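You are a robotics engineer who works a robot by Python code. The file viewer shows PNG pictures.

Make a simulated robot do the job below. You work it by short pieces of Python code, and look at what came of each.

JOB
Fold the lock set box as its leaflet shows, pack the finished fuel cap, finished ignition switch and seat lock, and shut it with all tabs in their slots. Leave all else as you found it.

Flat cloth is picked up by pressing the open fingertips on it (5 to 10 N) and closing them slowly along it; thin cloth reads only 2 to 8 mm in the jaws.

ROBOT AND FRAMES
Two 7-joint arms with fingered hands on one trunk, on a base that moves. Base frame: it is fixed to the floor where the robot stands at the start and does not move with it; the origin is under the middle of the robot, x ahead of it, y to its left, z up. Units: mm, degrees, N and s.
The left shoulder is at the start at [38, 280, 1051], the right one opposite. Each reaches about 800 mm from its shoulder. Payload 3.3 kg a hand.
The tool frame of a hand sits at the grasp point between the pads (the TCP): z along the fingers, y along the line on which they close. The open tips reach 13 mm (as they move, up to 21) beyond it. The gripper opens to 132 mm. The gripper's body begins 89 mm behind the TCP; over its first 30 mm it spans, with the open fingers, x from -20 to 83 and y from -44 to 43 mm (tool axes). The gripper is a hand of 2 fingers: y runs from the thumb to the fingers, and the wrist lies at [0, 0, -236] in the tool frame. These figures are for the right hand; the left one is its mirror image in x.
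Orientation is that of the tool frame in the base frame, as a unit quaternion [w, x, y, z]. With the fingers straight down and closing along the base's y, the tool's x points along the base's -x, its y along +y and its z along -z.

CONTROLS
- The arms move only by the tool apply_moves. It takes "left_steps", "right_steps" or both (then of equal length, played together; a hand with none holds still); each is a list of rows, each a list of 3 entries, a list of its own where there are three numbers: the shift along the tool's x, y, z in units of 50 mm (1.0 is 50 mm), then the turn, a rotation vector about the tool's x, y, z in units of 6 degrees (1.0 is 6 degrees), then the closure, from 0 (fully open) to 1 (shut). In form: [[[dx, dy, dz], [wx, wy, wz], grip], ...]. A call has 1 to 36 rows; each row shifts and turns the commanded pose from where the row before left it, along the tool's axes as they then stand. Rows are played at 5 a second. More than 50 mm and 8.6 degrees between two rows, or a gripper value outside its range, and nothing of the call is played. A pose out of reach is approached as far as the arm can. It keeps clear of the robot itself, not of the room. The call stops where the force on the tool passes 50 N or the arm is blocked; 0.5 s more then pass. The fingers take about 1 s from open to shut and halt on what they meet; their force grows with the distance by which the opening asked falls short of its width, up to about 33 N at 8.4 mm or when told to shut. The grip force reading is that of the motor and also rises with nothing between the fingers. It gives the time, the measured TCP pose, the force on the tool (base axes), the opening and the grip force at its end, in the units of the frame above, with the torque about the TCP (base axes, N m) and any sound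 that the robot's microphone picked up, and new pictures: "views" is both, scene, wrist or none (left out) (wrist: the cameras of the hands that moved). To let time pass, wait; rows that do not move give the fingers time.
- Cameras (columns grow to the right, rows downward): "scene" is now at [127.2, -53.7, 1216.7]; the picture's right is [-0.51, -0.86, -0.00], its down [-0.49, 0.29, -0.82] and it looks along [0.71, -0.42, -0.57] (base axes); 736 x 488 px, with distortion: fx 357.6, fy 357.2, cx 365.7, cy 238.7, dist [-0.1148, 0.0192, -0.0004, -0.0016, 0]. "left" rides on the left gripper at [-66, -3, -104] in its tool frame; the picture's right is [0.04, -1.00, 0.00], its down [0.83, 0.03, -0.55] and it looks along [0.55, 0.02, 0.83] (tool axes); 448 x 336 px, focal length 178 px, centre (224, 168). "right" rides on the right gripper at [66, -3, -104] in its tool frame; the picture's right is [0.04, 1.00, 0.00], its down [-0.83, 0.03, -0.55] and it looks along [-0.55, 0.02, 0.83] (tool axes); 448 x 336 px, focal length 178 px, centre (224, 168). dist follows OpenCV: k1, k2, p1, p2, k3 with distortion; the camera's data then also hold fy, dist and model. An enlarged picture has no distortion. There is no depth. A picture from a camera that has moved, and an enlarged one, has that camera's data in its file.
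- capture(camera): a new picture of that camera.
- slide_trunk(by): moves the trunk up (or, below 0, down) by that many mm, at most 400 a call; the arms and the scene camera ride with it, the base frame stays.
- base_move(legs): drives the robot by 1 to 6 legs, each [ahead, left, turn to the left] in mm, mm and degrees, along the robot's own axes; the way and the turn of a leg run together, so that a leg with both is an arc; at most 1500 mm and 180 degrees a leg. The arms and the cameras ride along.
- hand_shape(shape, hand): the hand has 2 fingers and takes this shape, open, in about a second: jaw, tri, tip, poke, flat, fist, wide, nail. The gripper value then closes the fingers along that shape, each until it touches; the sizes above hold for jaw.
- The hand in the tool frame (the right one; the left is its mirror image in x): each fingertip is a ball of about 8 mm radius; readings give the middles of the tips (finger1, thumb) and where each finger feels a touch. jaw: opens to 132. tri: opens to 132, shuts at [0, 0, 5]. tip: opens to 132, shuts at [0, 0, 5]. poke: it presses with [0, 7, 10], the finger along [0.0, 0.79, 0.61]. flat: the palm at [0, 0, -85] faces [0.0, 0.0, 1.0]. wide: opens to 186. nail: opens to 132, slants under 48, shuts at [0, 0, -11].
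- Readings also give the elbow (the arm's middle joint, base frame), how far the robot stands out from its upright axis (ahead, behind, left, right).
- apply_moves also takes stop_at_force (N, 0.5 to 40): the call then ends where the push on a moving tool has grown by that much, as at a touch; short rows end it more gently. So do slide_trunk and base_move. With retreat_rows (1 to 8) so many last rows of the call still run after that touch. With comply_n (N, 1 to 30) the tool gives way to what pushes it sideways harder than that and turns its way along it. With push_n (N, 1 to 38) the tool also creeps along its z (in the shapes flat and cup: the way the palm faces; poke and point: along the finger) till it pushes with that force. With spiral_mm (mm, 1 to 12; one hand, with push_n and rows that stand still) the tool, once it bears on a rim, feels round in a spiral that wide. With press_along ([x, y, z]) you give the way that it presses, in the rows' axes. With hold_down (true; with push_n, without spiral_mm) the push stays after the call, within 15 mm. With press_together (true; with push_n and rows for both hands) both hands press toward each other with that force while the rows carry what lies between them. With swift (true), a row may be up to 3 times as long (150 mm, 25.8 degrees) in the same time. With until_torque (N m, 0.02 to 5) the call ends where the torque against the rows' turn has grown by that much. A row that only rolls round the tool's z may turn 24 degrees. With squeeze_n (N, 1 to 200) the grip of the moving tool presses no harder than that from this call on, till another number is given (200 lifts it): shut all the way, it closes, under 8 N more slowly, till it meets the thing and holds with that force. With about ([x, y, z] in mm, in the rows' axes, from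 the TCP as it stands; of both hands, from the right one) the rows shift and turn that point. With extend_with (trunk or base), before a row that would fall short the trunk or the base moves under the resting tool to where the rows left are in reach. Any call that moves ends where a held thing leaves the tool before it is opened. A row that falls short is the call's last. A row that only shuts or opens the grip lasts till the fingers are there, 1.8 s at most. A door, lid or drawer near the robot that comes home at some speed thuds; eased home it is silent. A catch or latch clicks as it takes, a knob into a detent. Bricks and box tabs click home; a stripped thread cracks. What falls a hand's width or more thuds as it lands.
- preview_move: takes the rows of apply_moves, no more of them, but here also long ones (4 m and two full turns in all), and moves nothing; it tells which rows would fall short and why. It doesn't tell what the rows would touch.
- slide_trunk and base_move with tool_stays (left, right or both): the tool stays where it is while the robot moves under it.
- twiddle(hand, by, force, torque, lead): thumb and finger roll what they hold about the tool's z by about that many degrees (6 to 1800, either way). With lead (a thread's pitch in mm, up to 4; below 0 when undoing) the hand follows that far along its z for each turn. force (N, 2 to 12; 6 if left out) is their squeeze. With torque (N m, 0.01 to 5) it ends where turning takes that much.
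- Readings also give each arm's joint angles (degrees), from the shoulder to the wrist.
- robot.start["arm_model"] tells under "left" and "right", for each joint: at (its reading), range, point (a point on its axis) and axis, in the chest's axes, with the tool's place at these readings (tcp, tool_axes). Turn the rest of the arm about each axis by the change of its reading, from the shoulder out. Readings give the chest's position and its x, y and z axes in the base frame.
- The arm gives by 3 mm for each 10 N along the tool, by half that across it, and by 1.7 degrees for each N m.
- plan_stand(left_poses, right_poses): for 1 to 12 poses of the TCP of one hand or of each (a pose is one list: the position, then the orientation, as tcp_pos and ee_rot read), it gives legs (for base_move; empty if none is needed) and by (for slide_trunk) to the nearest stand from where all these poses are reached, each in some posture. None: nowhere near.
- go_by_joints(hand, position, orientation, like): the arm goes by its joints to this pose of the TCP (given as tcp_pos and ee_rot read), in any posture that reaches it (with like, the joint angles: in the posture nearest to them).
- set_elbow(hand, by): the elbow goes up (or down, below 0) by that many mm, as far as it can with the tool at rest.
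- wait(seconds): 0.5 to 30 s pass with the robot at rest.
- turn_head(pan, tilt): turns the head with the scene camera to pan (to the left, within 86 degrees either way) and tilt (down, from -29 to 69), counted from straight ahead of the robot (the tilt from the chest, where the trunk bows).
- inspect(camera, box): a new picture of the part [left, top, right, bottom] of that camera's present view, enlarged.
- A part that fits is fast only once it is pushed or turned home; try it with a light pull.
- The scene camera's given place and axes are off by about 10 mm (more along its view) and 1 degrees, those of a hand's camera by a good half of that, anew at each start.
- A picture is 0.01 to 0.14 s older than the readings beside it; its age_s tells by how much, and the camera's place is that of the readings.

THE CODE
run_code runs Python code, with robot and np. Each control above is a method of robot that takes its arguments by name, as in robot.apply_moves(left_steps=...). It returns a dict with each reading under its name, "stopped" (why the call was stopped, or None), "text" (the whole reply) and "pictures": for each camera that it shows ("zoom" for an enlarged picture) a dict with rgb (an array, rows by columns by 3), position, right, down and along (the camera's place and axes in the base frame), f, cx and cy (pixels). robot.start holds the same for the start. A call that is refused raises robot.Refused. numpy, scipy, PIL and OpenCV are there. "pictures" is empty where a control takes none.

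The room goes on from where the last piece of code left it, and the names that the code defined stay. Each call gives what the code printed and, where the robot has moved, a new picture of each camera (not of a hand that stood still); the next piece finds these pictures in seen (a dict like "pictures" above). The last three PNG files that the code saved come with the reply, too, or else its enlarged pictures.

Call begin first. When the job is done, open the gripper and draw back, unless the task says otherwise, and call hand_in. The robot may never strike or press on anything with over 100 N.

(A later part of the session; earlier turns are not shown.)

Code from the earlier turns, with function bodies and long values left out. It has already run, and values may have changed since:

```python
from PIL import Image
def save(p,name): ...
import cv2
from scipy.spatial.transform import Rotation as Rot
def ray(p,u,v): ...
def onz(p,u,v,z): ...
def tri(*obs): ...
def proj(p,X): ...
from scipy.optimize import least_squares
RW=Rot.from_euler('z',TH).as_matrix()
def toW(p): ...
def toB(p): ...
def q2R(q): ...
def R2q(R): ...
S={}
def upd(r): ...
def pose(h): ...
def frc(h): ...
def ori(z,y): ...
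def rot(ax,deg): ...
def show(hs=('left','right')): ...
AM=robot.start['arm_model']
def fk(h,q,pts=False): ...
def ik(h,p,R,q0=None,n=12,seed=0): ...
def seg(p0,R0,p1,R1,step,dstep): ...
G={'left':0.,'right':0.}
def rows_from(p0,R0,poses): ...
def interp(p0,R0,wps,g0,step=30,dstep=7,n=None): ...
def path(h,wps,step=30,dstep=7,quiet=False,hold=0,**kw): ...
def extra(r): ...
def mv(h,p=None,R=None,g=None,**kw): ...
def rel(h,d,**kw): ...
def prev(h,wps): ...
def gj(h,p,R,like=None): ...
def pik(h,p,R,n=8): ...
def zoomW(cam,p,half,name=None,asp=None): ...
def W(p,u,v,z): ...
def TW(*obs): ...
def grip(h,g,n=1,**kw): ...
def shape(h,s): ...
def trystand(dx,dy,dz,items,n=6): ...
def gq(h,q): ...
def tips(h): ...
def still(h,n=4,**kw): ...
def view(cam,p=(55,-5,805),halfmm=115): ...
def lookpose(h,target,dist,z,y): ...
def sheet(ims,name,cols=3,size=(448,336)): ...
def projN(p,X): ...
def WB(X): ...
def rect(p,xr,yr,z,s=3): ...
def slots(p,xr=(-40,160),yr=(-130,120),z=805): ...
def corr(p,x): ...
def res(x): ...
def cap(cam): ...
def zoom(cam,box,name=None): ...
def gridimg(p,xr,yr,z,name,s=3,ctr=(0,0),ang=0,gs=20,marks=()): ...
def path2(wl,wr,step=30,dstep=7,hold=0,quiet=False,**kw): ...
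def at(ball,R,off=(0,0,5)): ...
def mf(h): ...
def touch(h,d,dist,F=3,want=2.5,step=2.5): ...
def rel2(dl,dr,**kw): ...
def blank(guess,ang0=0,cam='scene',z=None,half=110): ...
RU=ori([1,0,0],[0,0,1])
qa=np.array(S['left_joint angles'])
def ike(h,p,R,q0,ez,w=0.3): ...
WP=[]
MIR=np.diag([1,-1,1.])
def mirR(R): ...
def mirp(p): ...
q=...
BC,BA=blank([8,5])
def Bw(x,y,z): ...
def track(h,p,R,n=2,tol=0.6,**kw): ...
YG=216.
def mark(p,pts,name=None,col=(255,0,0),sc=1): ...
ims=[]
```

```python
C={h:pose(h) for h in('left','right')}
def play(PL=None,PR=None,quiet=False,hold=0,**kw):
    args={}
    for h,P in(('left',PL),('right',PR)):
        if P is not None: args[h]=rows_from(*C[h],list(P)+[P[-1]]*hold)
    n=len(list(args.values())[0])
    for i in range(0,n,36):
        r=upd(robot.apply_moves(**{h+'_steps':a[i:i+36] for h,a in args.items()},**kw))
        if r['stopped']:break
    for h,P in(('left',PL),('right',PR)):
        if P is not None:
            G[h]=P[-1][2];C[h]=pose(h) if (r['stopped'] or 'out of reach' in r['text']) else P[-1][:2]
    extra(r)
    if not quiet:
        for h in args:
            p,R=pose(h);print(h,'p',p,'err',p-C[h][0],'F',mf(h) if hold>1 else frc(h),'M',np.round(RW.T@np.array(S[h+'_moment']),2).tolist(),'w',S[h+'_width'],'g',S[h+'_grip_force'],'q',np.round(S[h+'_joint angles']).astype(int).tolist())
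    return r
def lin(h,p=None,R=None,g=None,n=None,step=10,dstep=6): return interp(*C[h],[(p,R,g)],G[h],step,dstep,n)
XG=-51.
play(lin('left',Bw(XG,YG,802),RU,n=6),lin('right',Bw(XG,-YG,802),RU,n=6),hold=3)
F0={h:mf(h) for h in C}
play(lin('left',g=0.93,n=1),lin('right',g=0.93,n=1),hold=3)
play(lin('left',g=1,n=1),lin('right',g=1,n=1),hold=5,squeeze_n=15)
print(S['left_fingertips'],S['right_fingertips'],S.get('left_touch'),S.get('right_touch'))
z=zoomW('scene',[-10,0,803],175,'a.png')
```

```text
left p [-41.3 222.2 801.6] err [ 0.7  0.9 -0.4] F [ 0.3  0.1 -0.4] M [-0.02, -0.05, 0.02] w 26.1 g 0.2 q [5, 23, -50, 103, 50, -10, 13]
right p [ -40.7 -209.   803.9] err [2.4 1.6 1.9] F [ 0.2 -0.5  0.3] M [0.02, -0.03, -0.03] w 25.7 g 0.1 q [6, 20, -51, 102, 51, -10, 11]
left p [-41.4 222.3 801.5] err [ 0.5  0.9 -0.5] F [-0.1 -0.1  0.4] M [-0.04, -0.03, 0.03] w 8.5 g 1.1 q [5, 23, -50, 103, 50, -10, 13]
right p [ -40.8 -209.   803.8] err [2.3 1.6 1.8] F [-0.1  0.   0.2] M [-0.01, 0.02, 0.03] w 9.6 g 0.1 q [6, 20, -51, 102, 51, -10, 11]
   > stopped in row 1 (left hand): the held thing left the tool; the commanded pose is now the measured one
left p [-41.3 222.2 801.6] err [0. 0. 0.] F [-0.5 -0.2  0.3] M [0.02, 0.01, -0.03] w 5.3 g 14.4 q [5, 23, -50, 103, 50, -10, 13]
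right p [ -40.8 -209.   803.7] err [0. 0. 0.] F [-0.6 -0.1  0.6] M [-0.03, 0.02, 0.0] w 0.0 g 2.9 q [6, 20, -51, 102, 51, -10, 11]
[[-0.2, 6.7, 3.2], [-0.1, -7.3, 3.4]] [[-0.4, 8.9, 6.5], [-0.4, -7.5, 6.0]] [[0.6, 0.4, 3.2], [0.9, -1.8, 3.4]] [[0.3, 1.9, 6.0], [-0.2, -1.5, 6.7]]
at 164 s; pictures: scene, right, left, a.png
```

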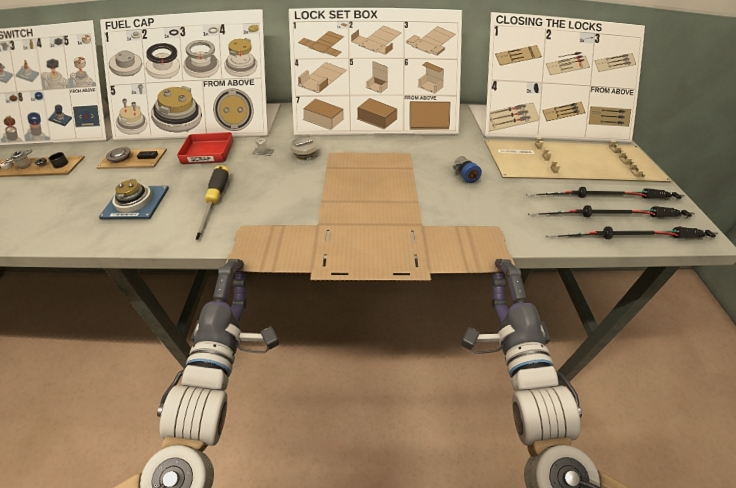

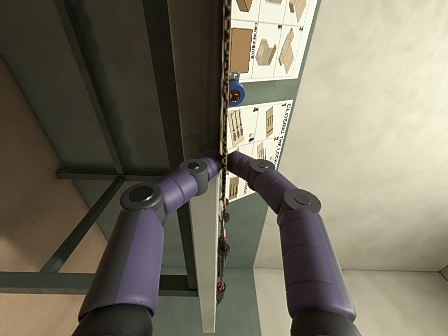

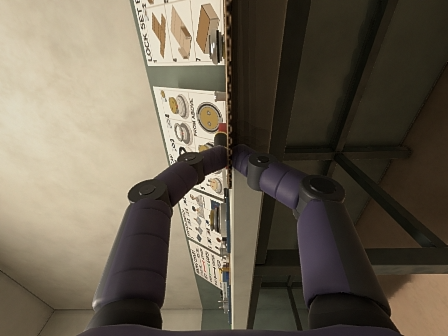

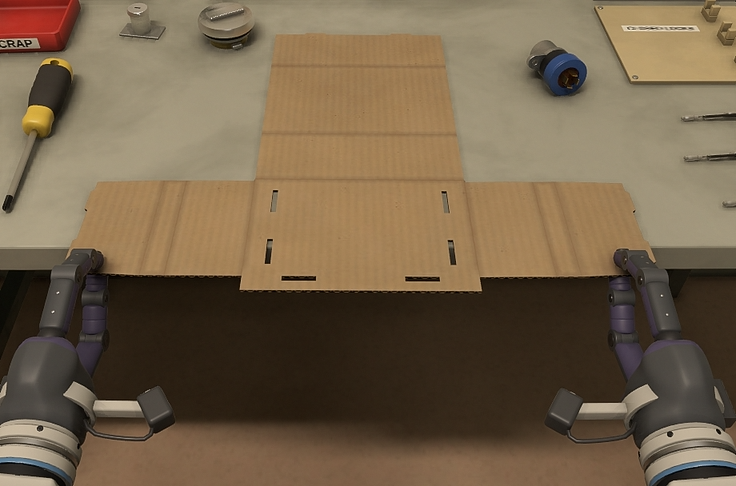

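```python
play(lin('left',g=1,n=1),lin('right',g=1,n=1),hold=5,squeeze_n=20)
C['left']=(np.array([-41.8,221.8,801.8]),RU);C['right']=(np.array([-41.8,-209.8,802.8]),RU)
def arc(h,c,deg,n=None,axis=None,g=None,dp=(0,0,0)):
    p0,R0=C[h];axis=rot([0,0,1],BA)[:,0] if axis is None else axis;n=n or max(1,int(np.ceil(abs(deg)/4)));g=G[h] if g is None else g
    return [(c+rot(axis,deg*i/n)@(p0-c)+np.array(dp)*i/n,rot(axis,deg*i/n)@R0,g) for i in range(1,n+1)]
ZH=801.5
play(arc('left',Bw(0,179.5,ZH),45),arc('right',Bw(0,-179.5,ZH),-45),hold=4)
print(S['left_fingertips'],S['right_fingertips'],S.get('left_touch'),S.get('right_touch'))
z=zoomW('scene',[-10,0,803],175,'a.png')
```

```text
left p [-41.4 222.  801.6] err [-0.1 -0.3  0. ] F [-0.  -0.1 -0.3] M [-0.0, -0.03, 0.0] w 4.9 g 19.9 q [5, 23, -50, 103, 50, -10, 13]
right p [ -39.5 -210.6  802.5] err [ 1.3 -1.6 -1.2] F [0.  0.1 0. ] M [0.01, -0.01, -0.03] w 0.0 g 20.4 q [6, 20, -51, 102, 51, -10, 11]
left p [-41.2 215.  829.5] err [0.7 4.2 1.7] F [-1.   5.7  2.7] M [-0.03, -0.02, 0.04] w 4.5 g 19.9 q [9, 24, -55, 108, 55, -16, -35]
right p [ -41.2 -200.8  828.2] err [ 0.6 -2.3  0.6] F [-0.6 -5.8  2.5] M [0.04, 0.02, -0.07] w 0.0 g 19.8 q [10, 22, -56, 107, 57, -15, -37]
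[[-0.5, 6.3, 3.2], [-0.1, -7.3, 3.4]] [[-1.0, 8.2, 5.0], [-0.3, -6.2, 5.2]] [[-0.9, 1.7, 3.0], [0.9, -2.0, 3.7]] [[1.1, 2.9, 4.7], [-0.6, 0.6, 5.1]]
at 169 s; pictures: scene, right, left, a.png
```

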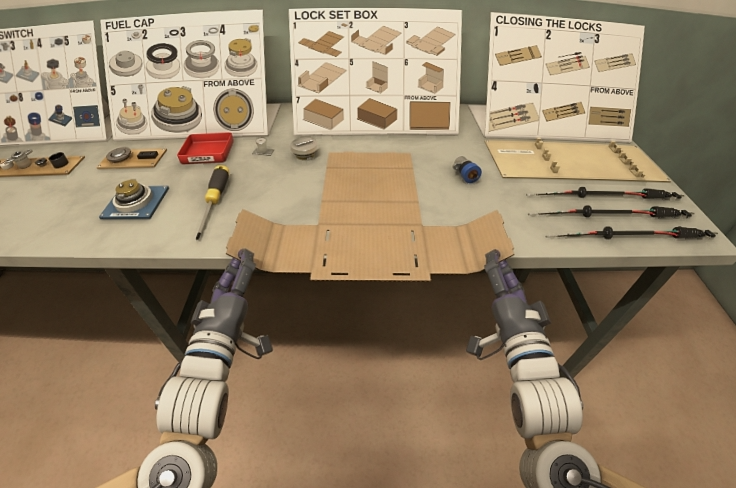

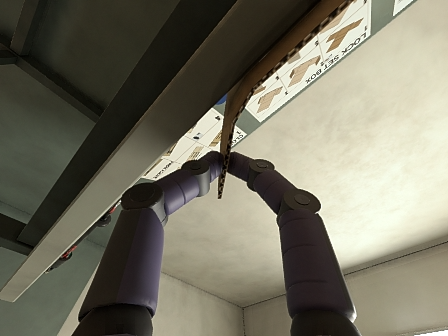

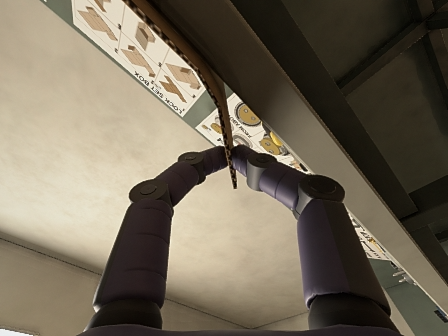

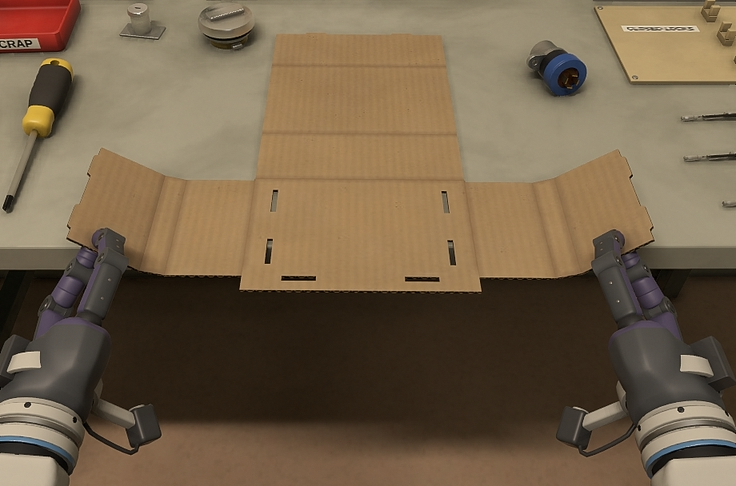

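```python
def prof(p,yr,zr=(780,900),xb=-56,s=4,gs=20,gain=1.6,marks=()):
    ys=np.arange(yr[1],yr[0],-1/s);zs=np.arange(zr[1],zr[0],-1/s);Zg,Y=np.meshgrid(zs,ys,indexing='ij')
    P=np.stack([np.full_like(Y,xb),Y],-1)@rot([0,0,1],BA)[:2,:2].T+BC
    uv=projN(p,WB(np.concatenate([P,Zg[...,None]],-1))).astype(np.float32)
    im=cv2.remap(np.asarray(p['rgb']).astype(np.uint8),uv[...,0],uv[...,1],cv2.INTER_CUBIC)
    im=np.ascontiguousarray((255*(im/255.)**(1/gain)).astype(np.uint8))
    for gz in range(int(np.ceil(zr[0]/gs))*gs,int(zr[1])+1,gs):
        v=int(round((zr[1]-gz)*s));cv2.putText(im,str(gz),(2,v+4),0,0.4,(255,255,0),1)
        for gy in range(int(np.ceil(yr[0]/gs))*gs,int(yr[1])+1,gs): cv2.drawMarker(im,(int(round((yr[1]-gy)*s)),v),(0,0,255),cv2.MARKER_CROSS,5,1)
    for gy in range(int(np.ceil(yr[0]/gs))*gs,int(yr[1])+1,gs): cv2.putText(im,str(gy),(int((yr[1]-gy)*s)-12,12),0,0.4,(255,255,0),1)
    for y,z in marks: cv2.drawMarker(im,(int(round((yr[1]-y)*s)),int(round((zr[1]-z)*s))),(255,0,0),cv2.MARKER_TILTED_CROSS,7,1)
    return im
def profs(name='b.png',yr=(50,250),zr=(780,900),cams=('left','right')):
    a=prof(cap(cams[0]),yr,zr);b=prof(cap(cams[1]),(-yr[1],-yr[0]),zr);Image.fromarray(np.hstack([a,b])).save(name)
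profs('a.png')
play(arc('left',Bw(0,179.5,ZH),25),arc('right',Bw(0,-179.5,ZH),-25),hold=4)
profs('b.png')
```

```text
left p [-41.6 200.4 837.7] err [0.3 3.2 1.4] F [-1.5  4.5  4. ] M [0.03, -0.0, 0.02] w 4.2 g 20.2 q [12, 23, -60, 108, 60, -17, -62]
right p [ -41.4 -187.2  837.6] err [ 0.3 -2.   2.2] F [-1.6 -4.7  3.9] M [-0.0, -0.02, -0.01] w 0.0 g 20.1 q [13, 20, -61, 107, 61, -18, -65]
at 171 s; pictures: scene, right, left, a.png, b.png
```

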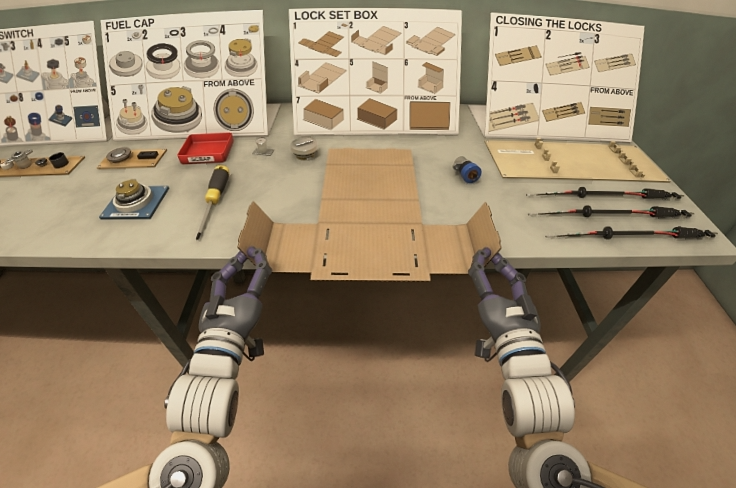

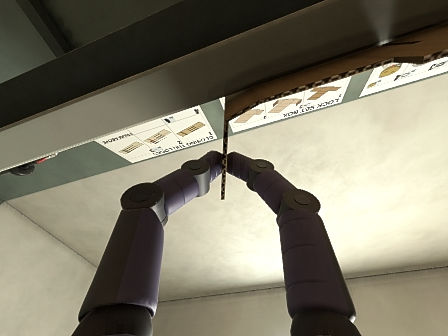

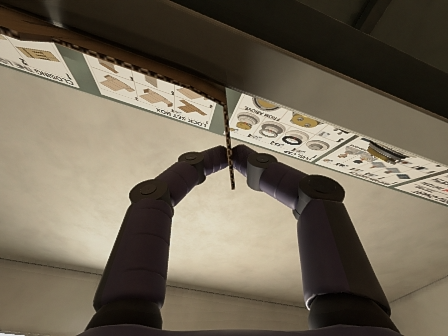

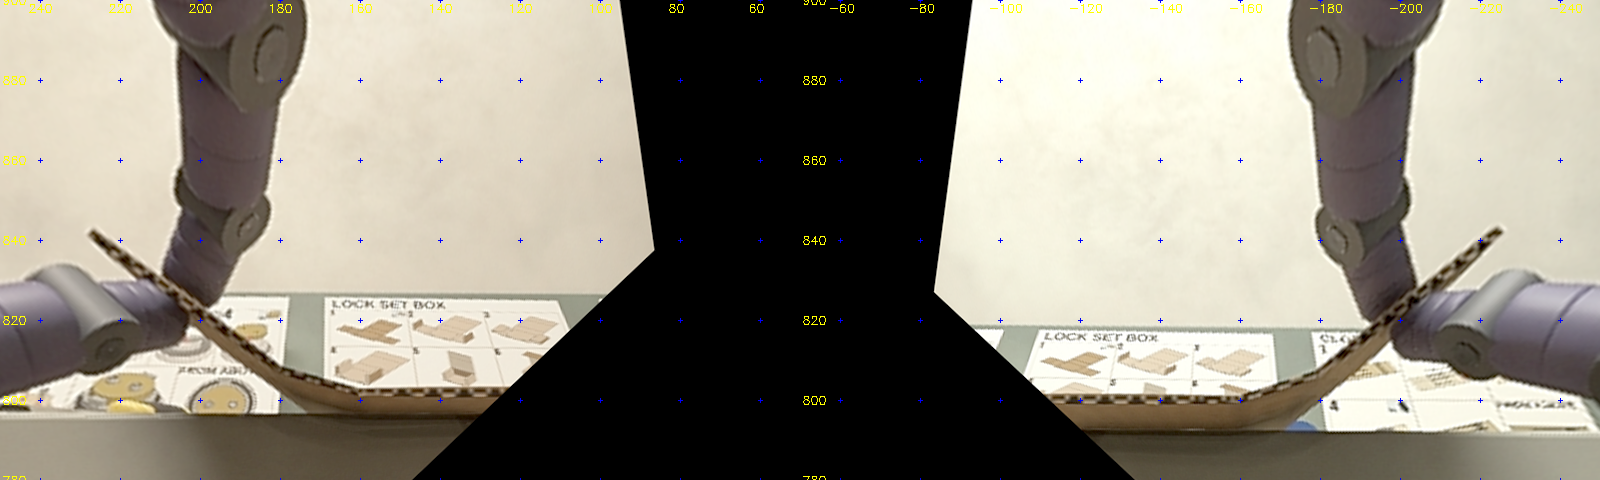

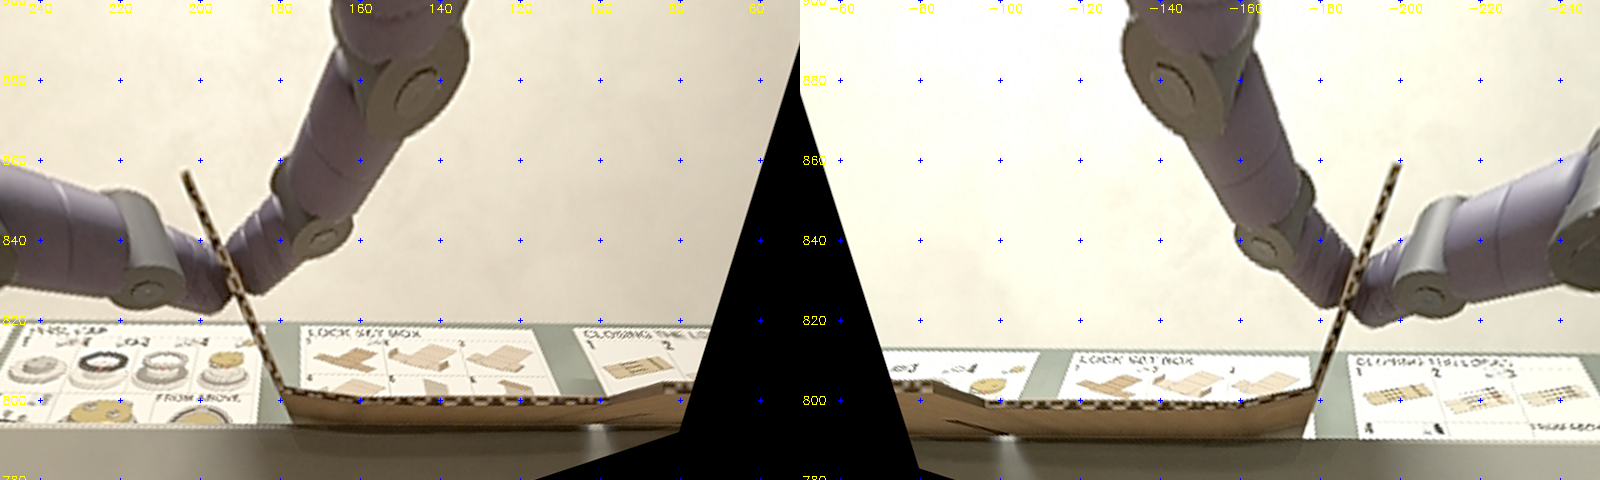

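```python
play(arc('left',Bw(0,179.5,ZH),20,dp=(0,0,1)),arc('right',Bw(0,-179.5,ZH),-20,dp=(0,0,1)),hold=4)
profs('a.png')
play(arc('left',Bw(0,179.5,ZH),22),arc('right',Bw(0,-179.5,ZH),-22),hold=4)
profs('b.png')
```

```text
left p [-40.4 185.6 840.4] err [1.5 1.  0.9] F [-0.8  2.1  2.9] M [-0.04, -0.06, 0.01] w 4.1 g 19.9 q [14, 22, -63, 108, 62, -18, -84]
right p [ -41.4 -173.7  838.3] err [ 0.3 -0.9  0.2] F [-0.3 -2.8  2.7] M [-0.02, -0.06, -0.01] w 0.0 g 19.8 q [15, 19, -65, 106, 65, -19, -85]
left p [-41.1 170.6 837.6] err [0.8 0.3 1. ] F [-0.7  0.8  2.6] M [-0.01, -0.06, 0.0] w 4.1 g 19.6 q [17, 20, -67, 105, 66, -19, -106]
right p [ -41.7 -159.7  833.9] err [-0.  -0.5 -1.1] F [-0.1 -1.9  2.5] M [0.01, -0.05, -0.02] w 0.0 g 20.2 q [17, 17, -68, 104, 68, -19, -107]
at 175 s; pictures: scene, right, left, a.png, b.png
```

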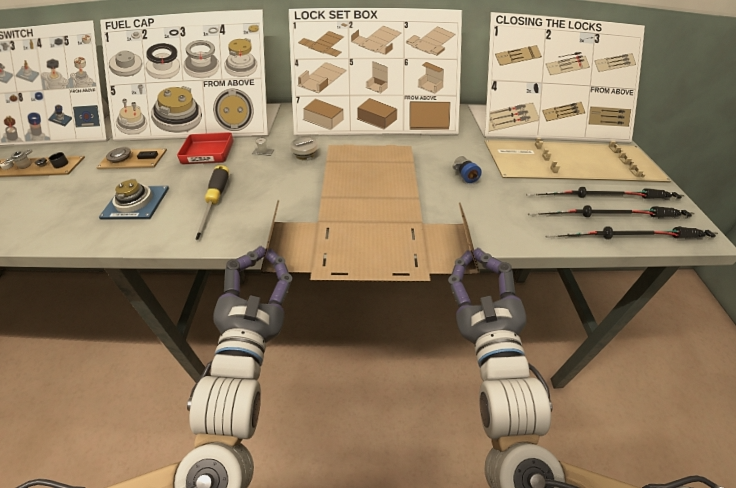

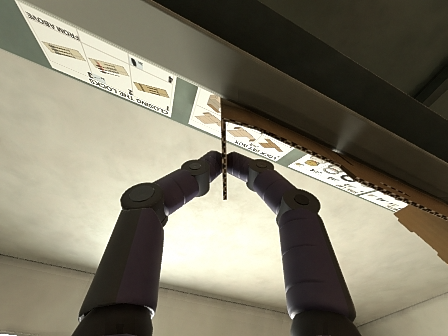

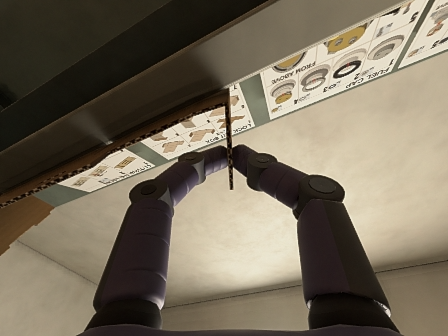

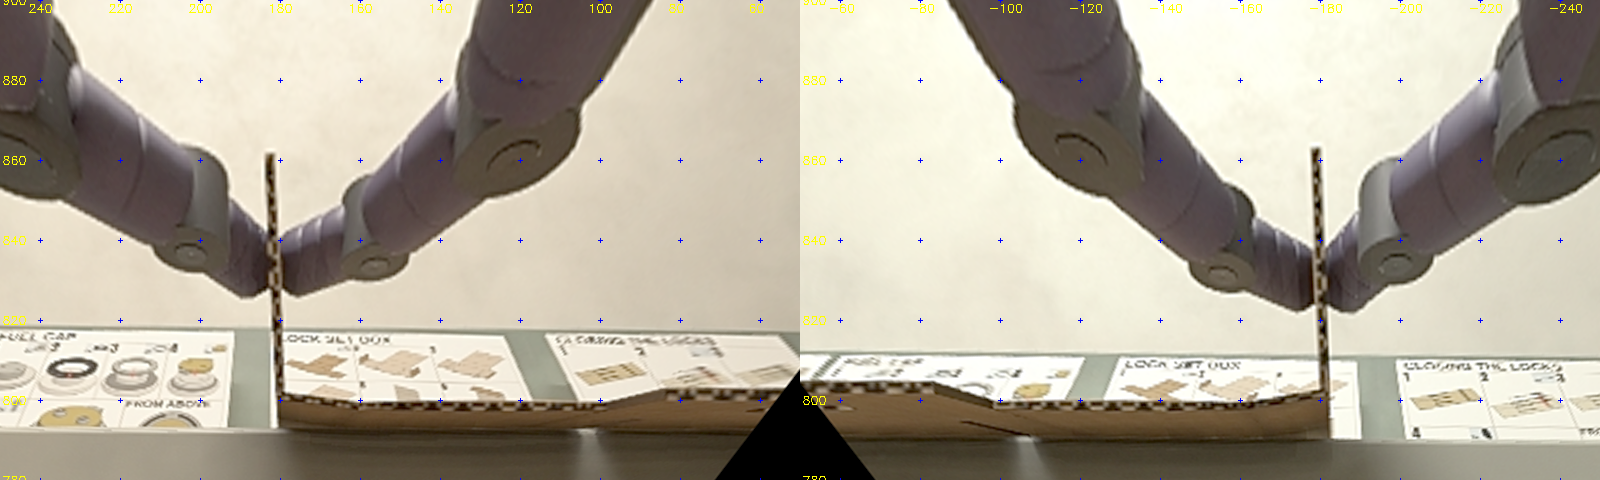

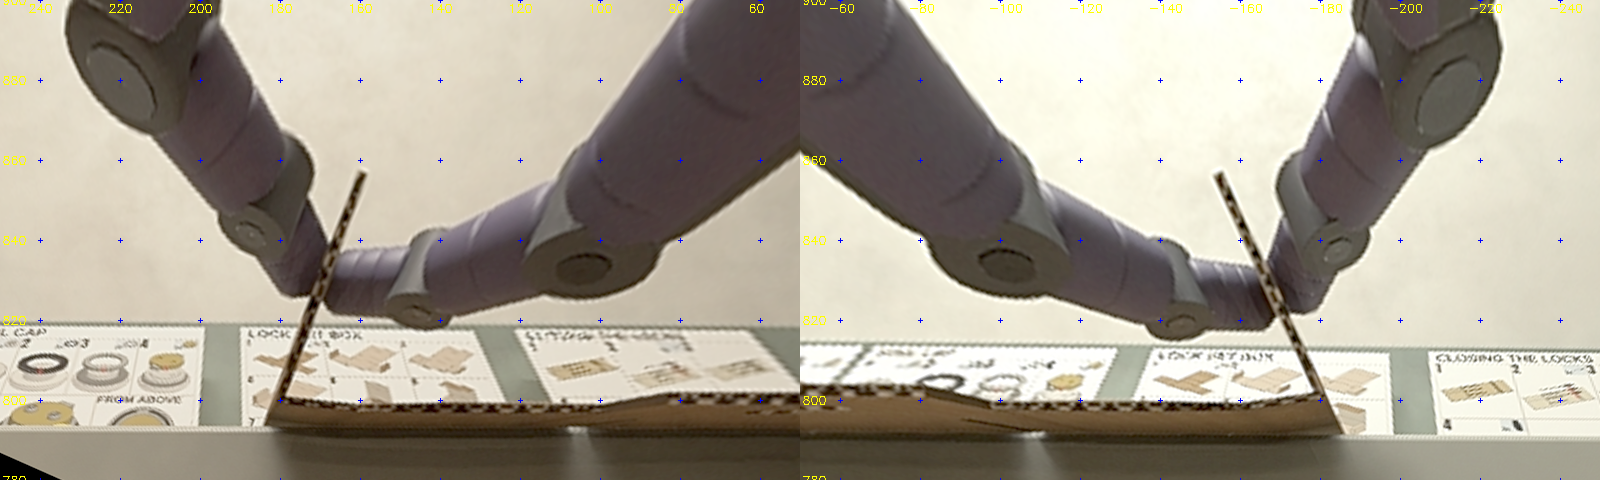

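```python
play(arc('left',Bw(0,179.5,ZH),-22,dp=(0,0,2)),arc('right',Bw(0,-179.5,ZH),22,dp=(0,0,2)),hold=3)
profs('a.png')
play(lin('left',g=0.75,n=1),lin('right',g=0.75,n=1),hold=8)
profs('b.png')
BC,BA=blank([8,5])
```

```text
left p [-40.6 187.1 841.5] err [1.3 2.6 0. ] F [0.2 0.5 0.7] M [0.0, 0.02, 0.02] w 4.1 g 20.2 q [14, 22, -63, 108, 63, -19, -84]
right p [ -41.4 -173.6  839.8] err [ 0.3 -0.7 -0.3] F [-0.1 -0.7  0.1] M [0.0, 0.0, 0.03] w 0.0 g 20.0 q [14, 19, -64, 107, 64, -19, -86]
left p [-40.5 186.9 841.3] err [ 1.4  2.4 -0.2] F [-0.1  0.1  0. ] M [-0.02, 0.02, 0.0] w 32.8 g 0.0 q [14, 22, -63, 108, 63, -19, -84]
right p [ -41.5 -173.5  839.4] err [ 0.2 -0.7 -0.7] F [-0.1 -0.2  0.1] M [-0.02, 0.0, 0.04] w 33.6 g 0.1 q [14, 19, -64, 107, 64, -19, -86]
blank [9.  5.9] -0.23 n 6 err 0.71
at 180 s; pictures: scene, right, left, a.png, b.png
```

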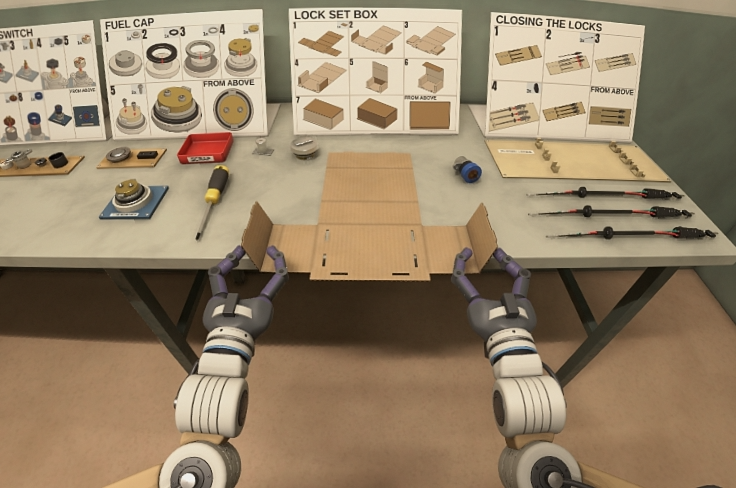

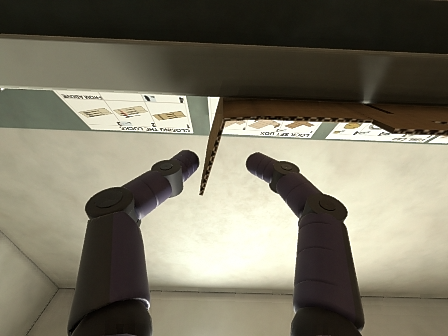

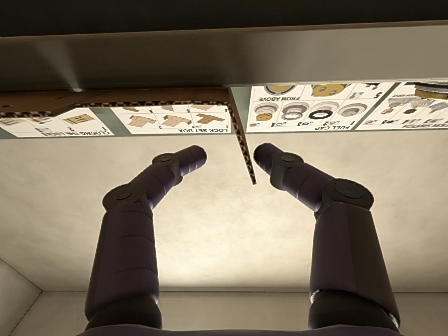

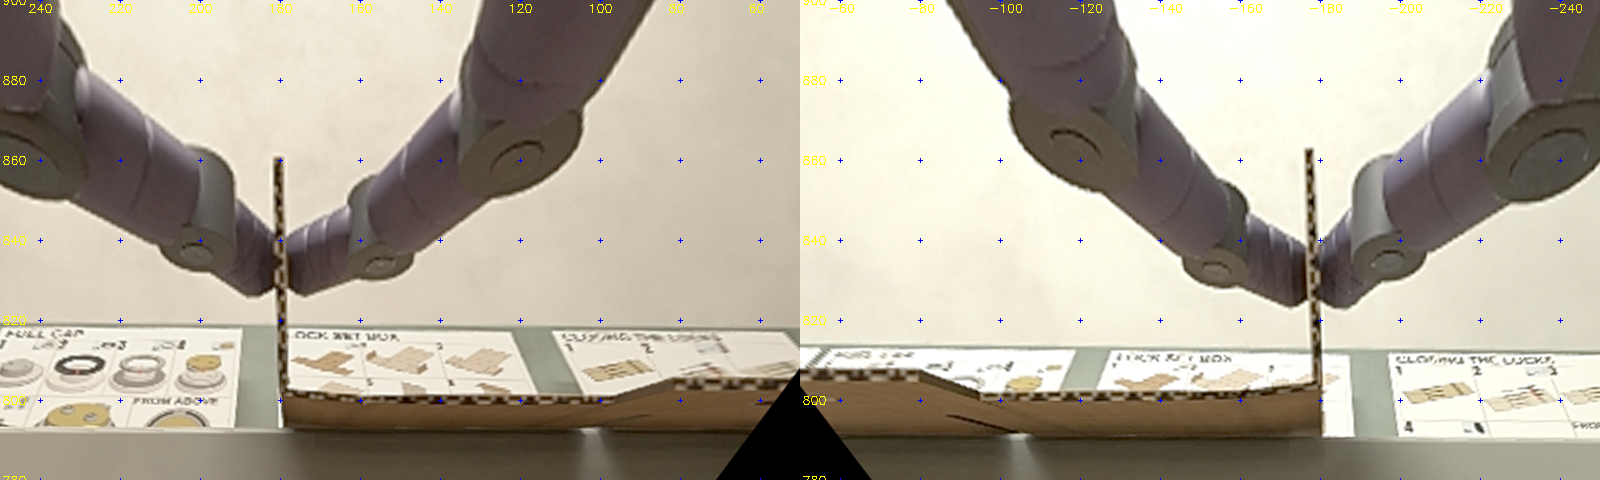

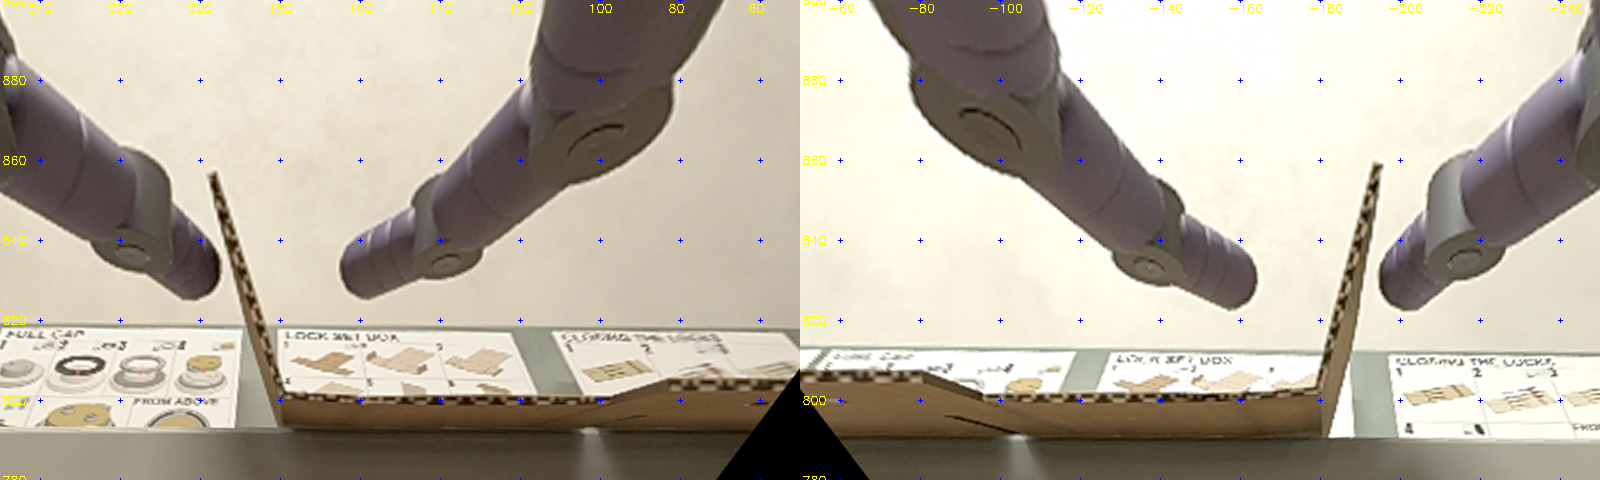

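```python
SG={'left':1,'right':-1}
def wallpose(h,t1,t2,t3,d,flip=True,xg=None,dz=0,dy=0):
    s=SG[h];a1,a2,a3=np.radians([t1,t1+t2,t1+t2+t3])
    y=96.5+63*np.cos(a1)+20*np.cos(a2)+d*np.cos(a3)+dy;z=ZH+63*np.sin(a1)+20*np.sin(a2)+d*np.sin(a3)+dz
    return Bw(XG if xg is None else xg,s*y,z),rot([0,0,1],BA)@rot([1,0,0],s*(t1+t2+t3-(180 if flip else 0)))@RU
def both(f,**kw): return play(f('left'),f('right'),**kw)
both(lambda h:lin(h,C[h][0]+[-45,0,10],step=15),quiet=True)
both(lambda h:arc(h,C[h][0],-SG[h]*197,n=25),quiet=True)
D=40.
ST={'left':[0,1,72],'right':[0,3,73]}
both(lambda h:lin(h,*wallpose(h,*ST[h],D,xg=-80),g=0.8,n=3),hold=3)
for h in C:
    p,R=pose(h);C[h]=((p+C[h][0])/2,R)
both(lambda h:lin(h,*wallpose(h,*ST[h],D),n=5),hold=3)
profs('a.png')
```

```text
left p [-70.8 199.6 839. ] err [-0.6  2.1 -1.1] F [ 0.1  0.4 -0.2] M [0.04, 0.0, 0.04] w 26.3 g 0.0 q [0, 18, -47, 115, 50, -13, 106]
right p [ -72.7 -184.9  840. ] err [-1.  -2.  -1.4] F [-0.1  0.1 -0.2] M [0.0, 0.02, 0.01] w 26.0 g 0.1 q [-2, 13, -46, 115, 49, -11, 99]
left p [-40.4 198.8 838.9] err [ 0.8  1.5 -1.2] F [0.1 0.1 0.1] M [0.0, 0.02, -0.01] w 26.3 g 0.1 q [4, 17, -45, 110, 47, -15, 110]
right p [ -42.7 -182.9  840.1] err [ 0.1  0.1 -1.3] F [0.2 0.2 0.1] M [0.03, 0.01, -0.02] w 26.0 g 0.0 q [3, 12, -44, 110, 46, -13, 102]
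at 190 s; pictures: scene, right, left, a.png
```

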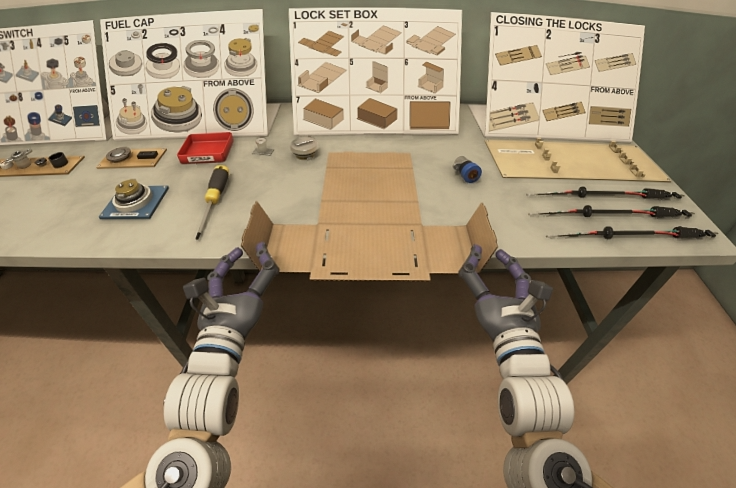

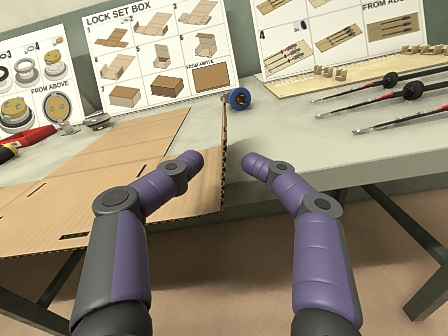

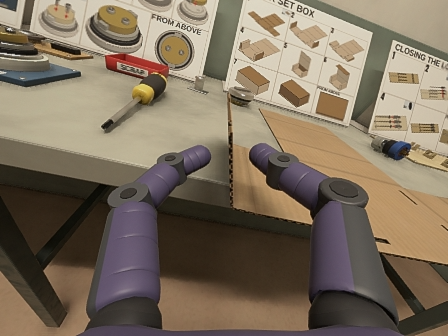

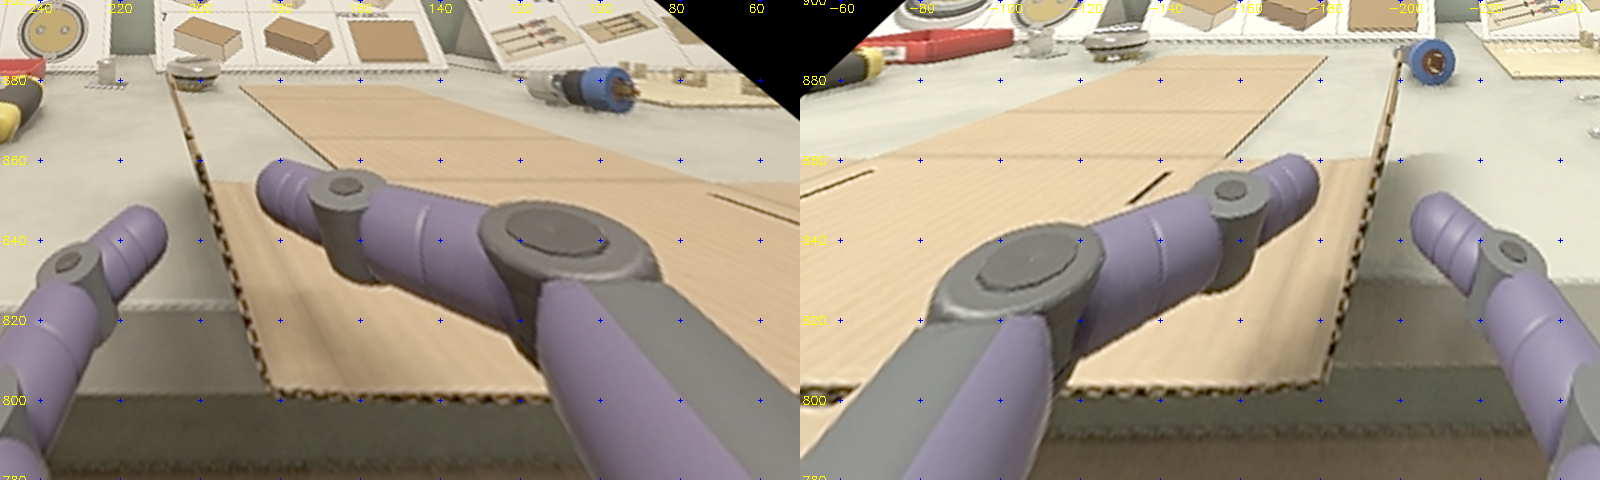

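```python
def pinch(hs=('left','right'),F=20):
    keep={h:C[h] for h in hs}
    for i in range(3):
        r=play(*[lin(h,g=1,n=1) if h in hs else None for h in('left','right')],hold=4,squeeze_n=F,quiet=True)
        C.update(keep)
        if all(S[h+'_grip_force']>F*0.8 for h in hs):break
    for h in hs: print(h,'pinch',S[h+'_width'],S[h+'_grip_force'],S.get(h+'_touch'),mf(h))
def fold(h,t,d=None,n=None,**kw):
    a=np.array(ST[h],float);b=np.array(t,float);d=D if d is None else d
    n=n or max(2,int(np.ceil(max(np.abs(b-a).max(),abs((b-a).sum()))/4)))
    ST[h]=list(t);return [wallpose(h,*(a+(b-a)*i/n),d,**kw)+(G[h],) for i in range(1,n+1)]
pinch()
both(lambda h:fold(h,[0,6,113],n=12),hold=3)
profs('a.png')
both(lambda h:fold(h,[0,20,80],n=8),hold=3)
both(lambda h:fold(h,[1,60,72],n=10),hold=3)
profs('b.png')
```

```text
left pinch 0.0 20.0 [[0.2, 2.3, 5.6], [0.1, -1.1, 4.0]] [ 0.   0.1 -0.1]
right pinch 0.0 19.9 [[0.5, 1.5, 5.8], [0.6, -1.1, 3.7]] [-0.  -0.4  0. ]
left p [-39.5 167.2 839.2] err [1.8 1.1 0.6] F [0.1 1.6 0.8] M [0.01, -0.03, 0.01] w 0.0 g 19.9 q [9, 15, -54, 107, 55, -15, 62]
right p [ -42.4 -152.5  837.7] err [ 0.3  1.4 -0.9] F [ 0.3 -1.5  1.4] M [0.02, -0.0, -0.05] w 0.0 g 20.1 q [7, 10, -52, 106, 54, -13, 59]
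left p [-39.9 178.6 847.9] err [1.3 1.1 0.2] F [-0.4  0.8 -0.2] M [0.01, -0.03, 0.03] w 0.0 g 20.1 q [7, 15, -50, 110, 52, -16, 80]
right p [ -41.7 -165.4  847.5] err [ 0.9 -0.2 -0.2] F [-0.1 -0.5 -0.1] M [0.02, 0.01, -0.03] w 0.0 g 19.8 q [5, 11, -49, 109, 51, -14, 76]
left p [-40.2 150.6 851.2] err [1.2 2.6 1.9] F [-0.1  3.7  0.8] M [0.09, -0.04, 0.04] w 0.0 g 19.9 q [11, 12, -57, 107, 58, -17, 45]
right p [ -41.3 -137.   848.2] err [ 1.3 -1.2 -1.1] F [ 0.1 -3.8  1. ] M [-0.06, -0.01, -0.02] w 0.0 g 20.1 q [10, 8, -56, 106, 58, -14, 42]
at 200 s; pictures: scene, right, left, a.png, b.png
```

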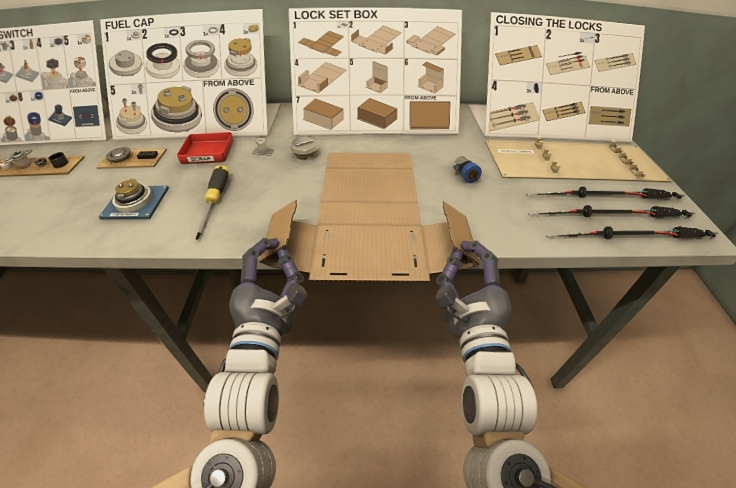

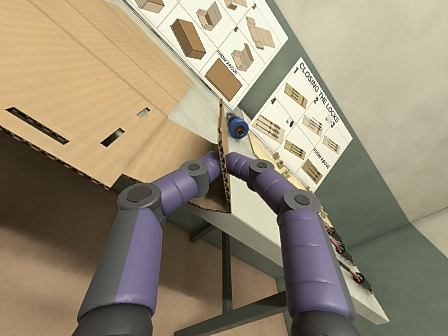

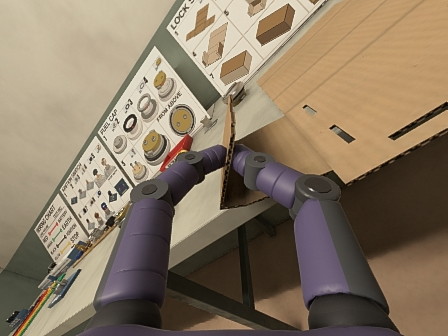

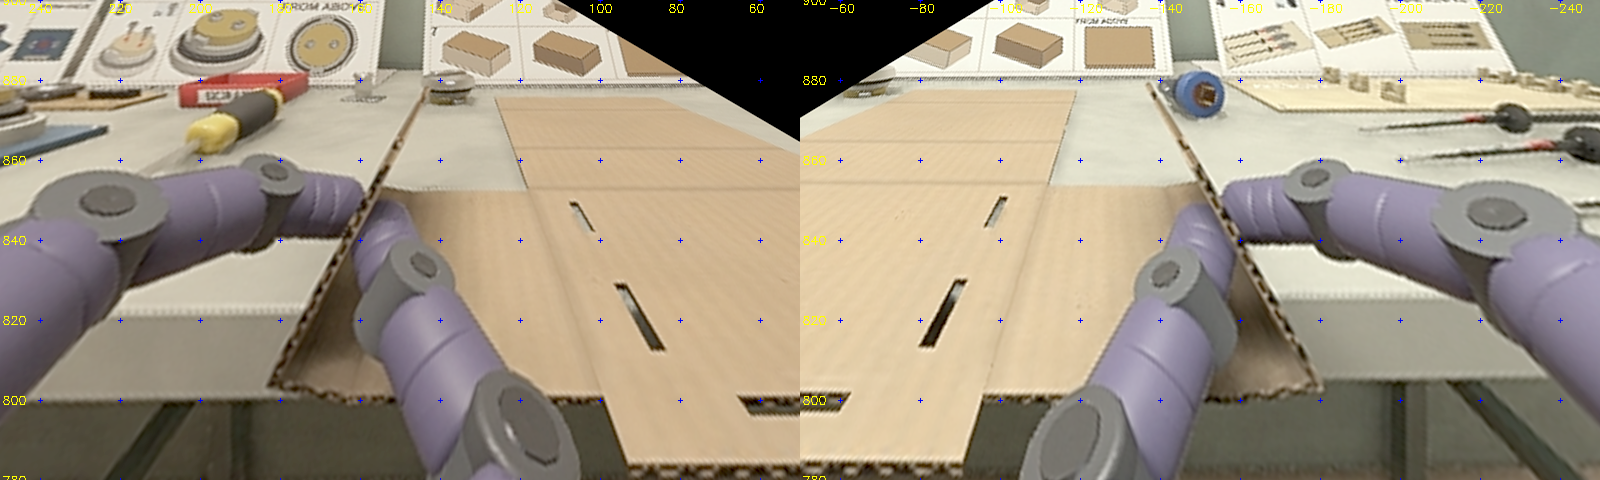

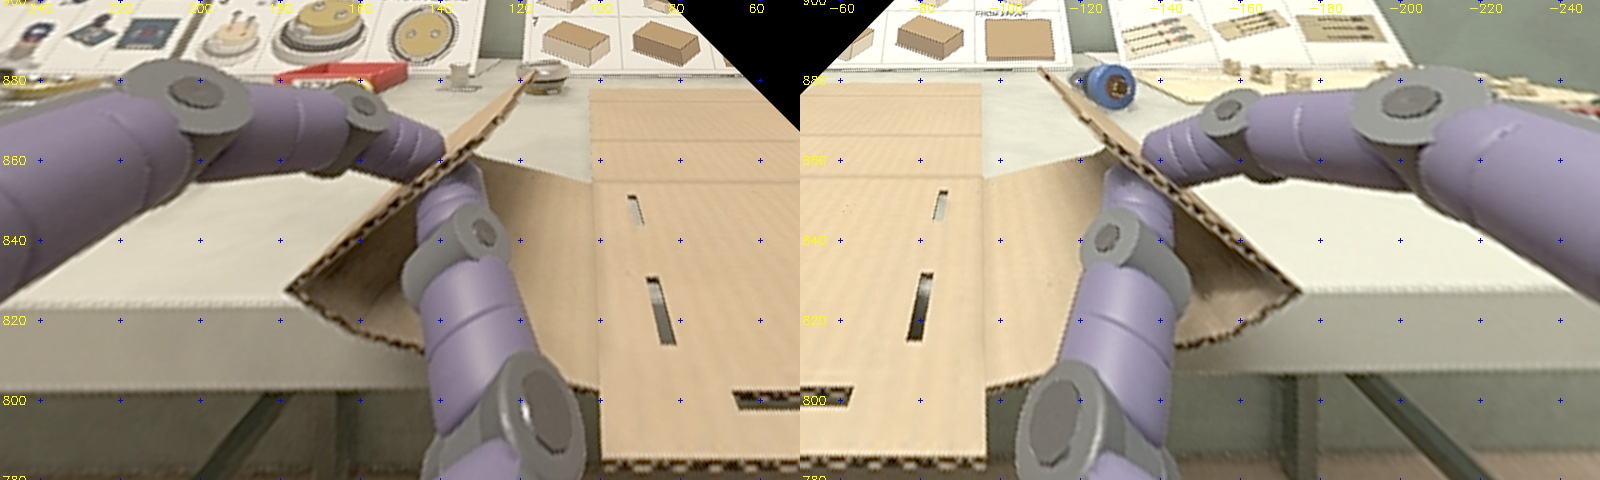

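```python
def goto(h,t,d,lag=0,dy=0,dz=0,n=6,flip=True):
    p,R=wallpose(h,*t,d,dy=dy,dz=dz,flip=flip);return lin(h,p,rot(rot([0,0,1],BA)[:,0],-SG[h]*lag)@R,n=n)
pinch(F=33)
both(lambda h:goto(h,[0,65,70],38,lag=12,dy=-3),hold=3)
profs('a.png')
both(lambda h:goto(h,[0,85,62],38,lag=12,dy=-3),hold=3)
profs('b.png')
```

```text
left pinch 0.0 32.5 [[0.4, 2.8, 5.2], [-0.8, -0.1, 4.6]] [0.1 3.9 1.1]
right pinch 0.0 33.2 [[-1.5, 2.6, 4.9], [1.0, 0.0, 3.7]] [ 0.1 -3.8  1.1]
left p [-39.8 148.  848.7] err [1.6 3.7 2.2] F [-0.2  8.2  1.9] M [0.2, -0.04, 0.05] w 0.0 g 33.1 q [10, 10, -55, 106, 57, -15, 54]
right p [ -41.7 -136.6  847.9] err [ 0.8 -4.6  1.4] F [-0.9 -7.8  2.2] M [-0.22, -0.05, -0.08] w 0.1 g 33.3 q [8, 7, -54, 104, 56, -13, 51]
left p [-38.2 133.6 843.4] err [3.3 1.1 1.3] F [-0.4  4.9  1.3] M [0.17, -0.05, 0.06] w 0.0 g 33.0 q [11, 9, -58, 103, 59, -15, 43]
right p [ -40.9 -122.2  842.7] err [ 1.6 -2.   0.6] F [-0.8 -5.1  1.3] M [-0.15, -0.03, -0.05] w 0.1 g 33.3 q [10, 5, -56, 102, 58, -12, 40]
at 205 s; pictures: scene, right, left, a.png, b.png
```

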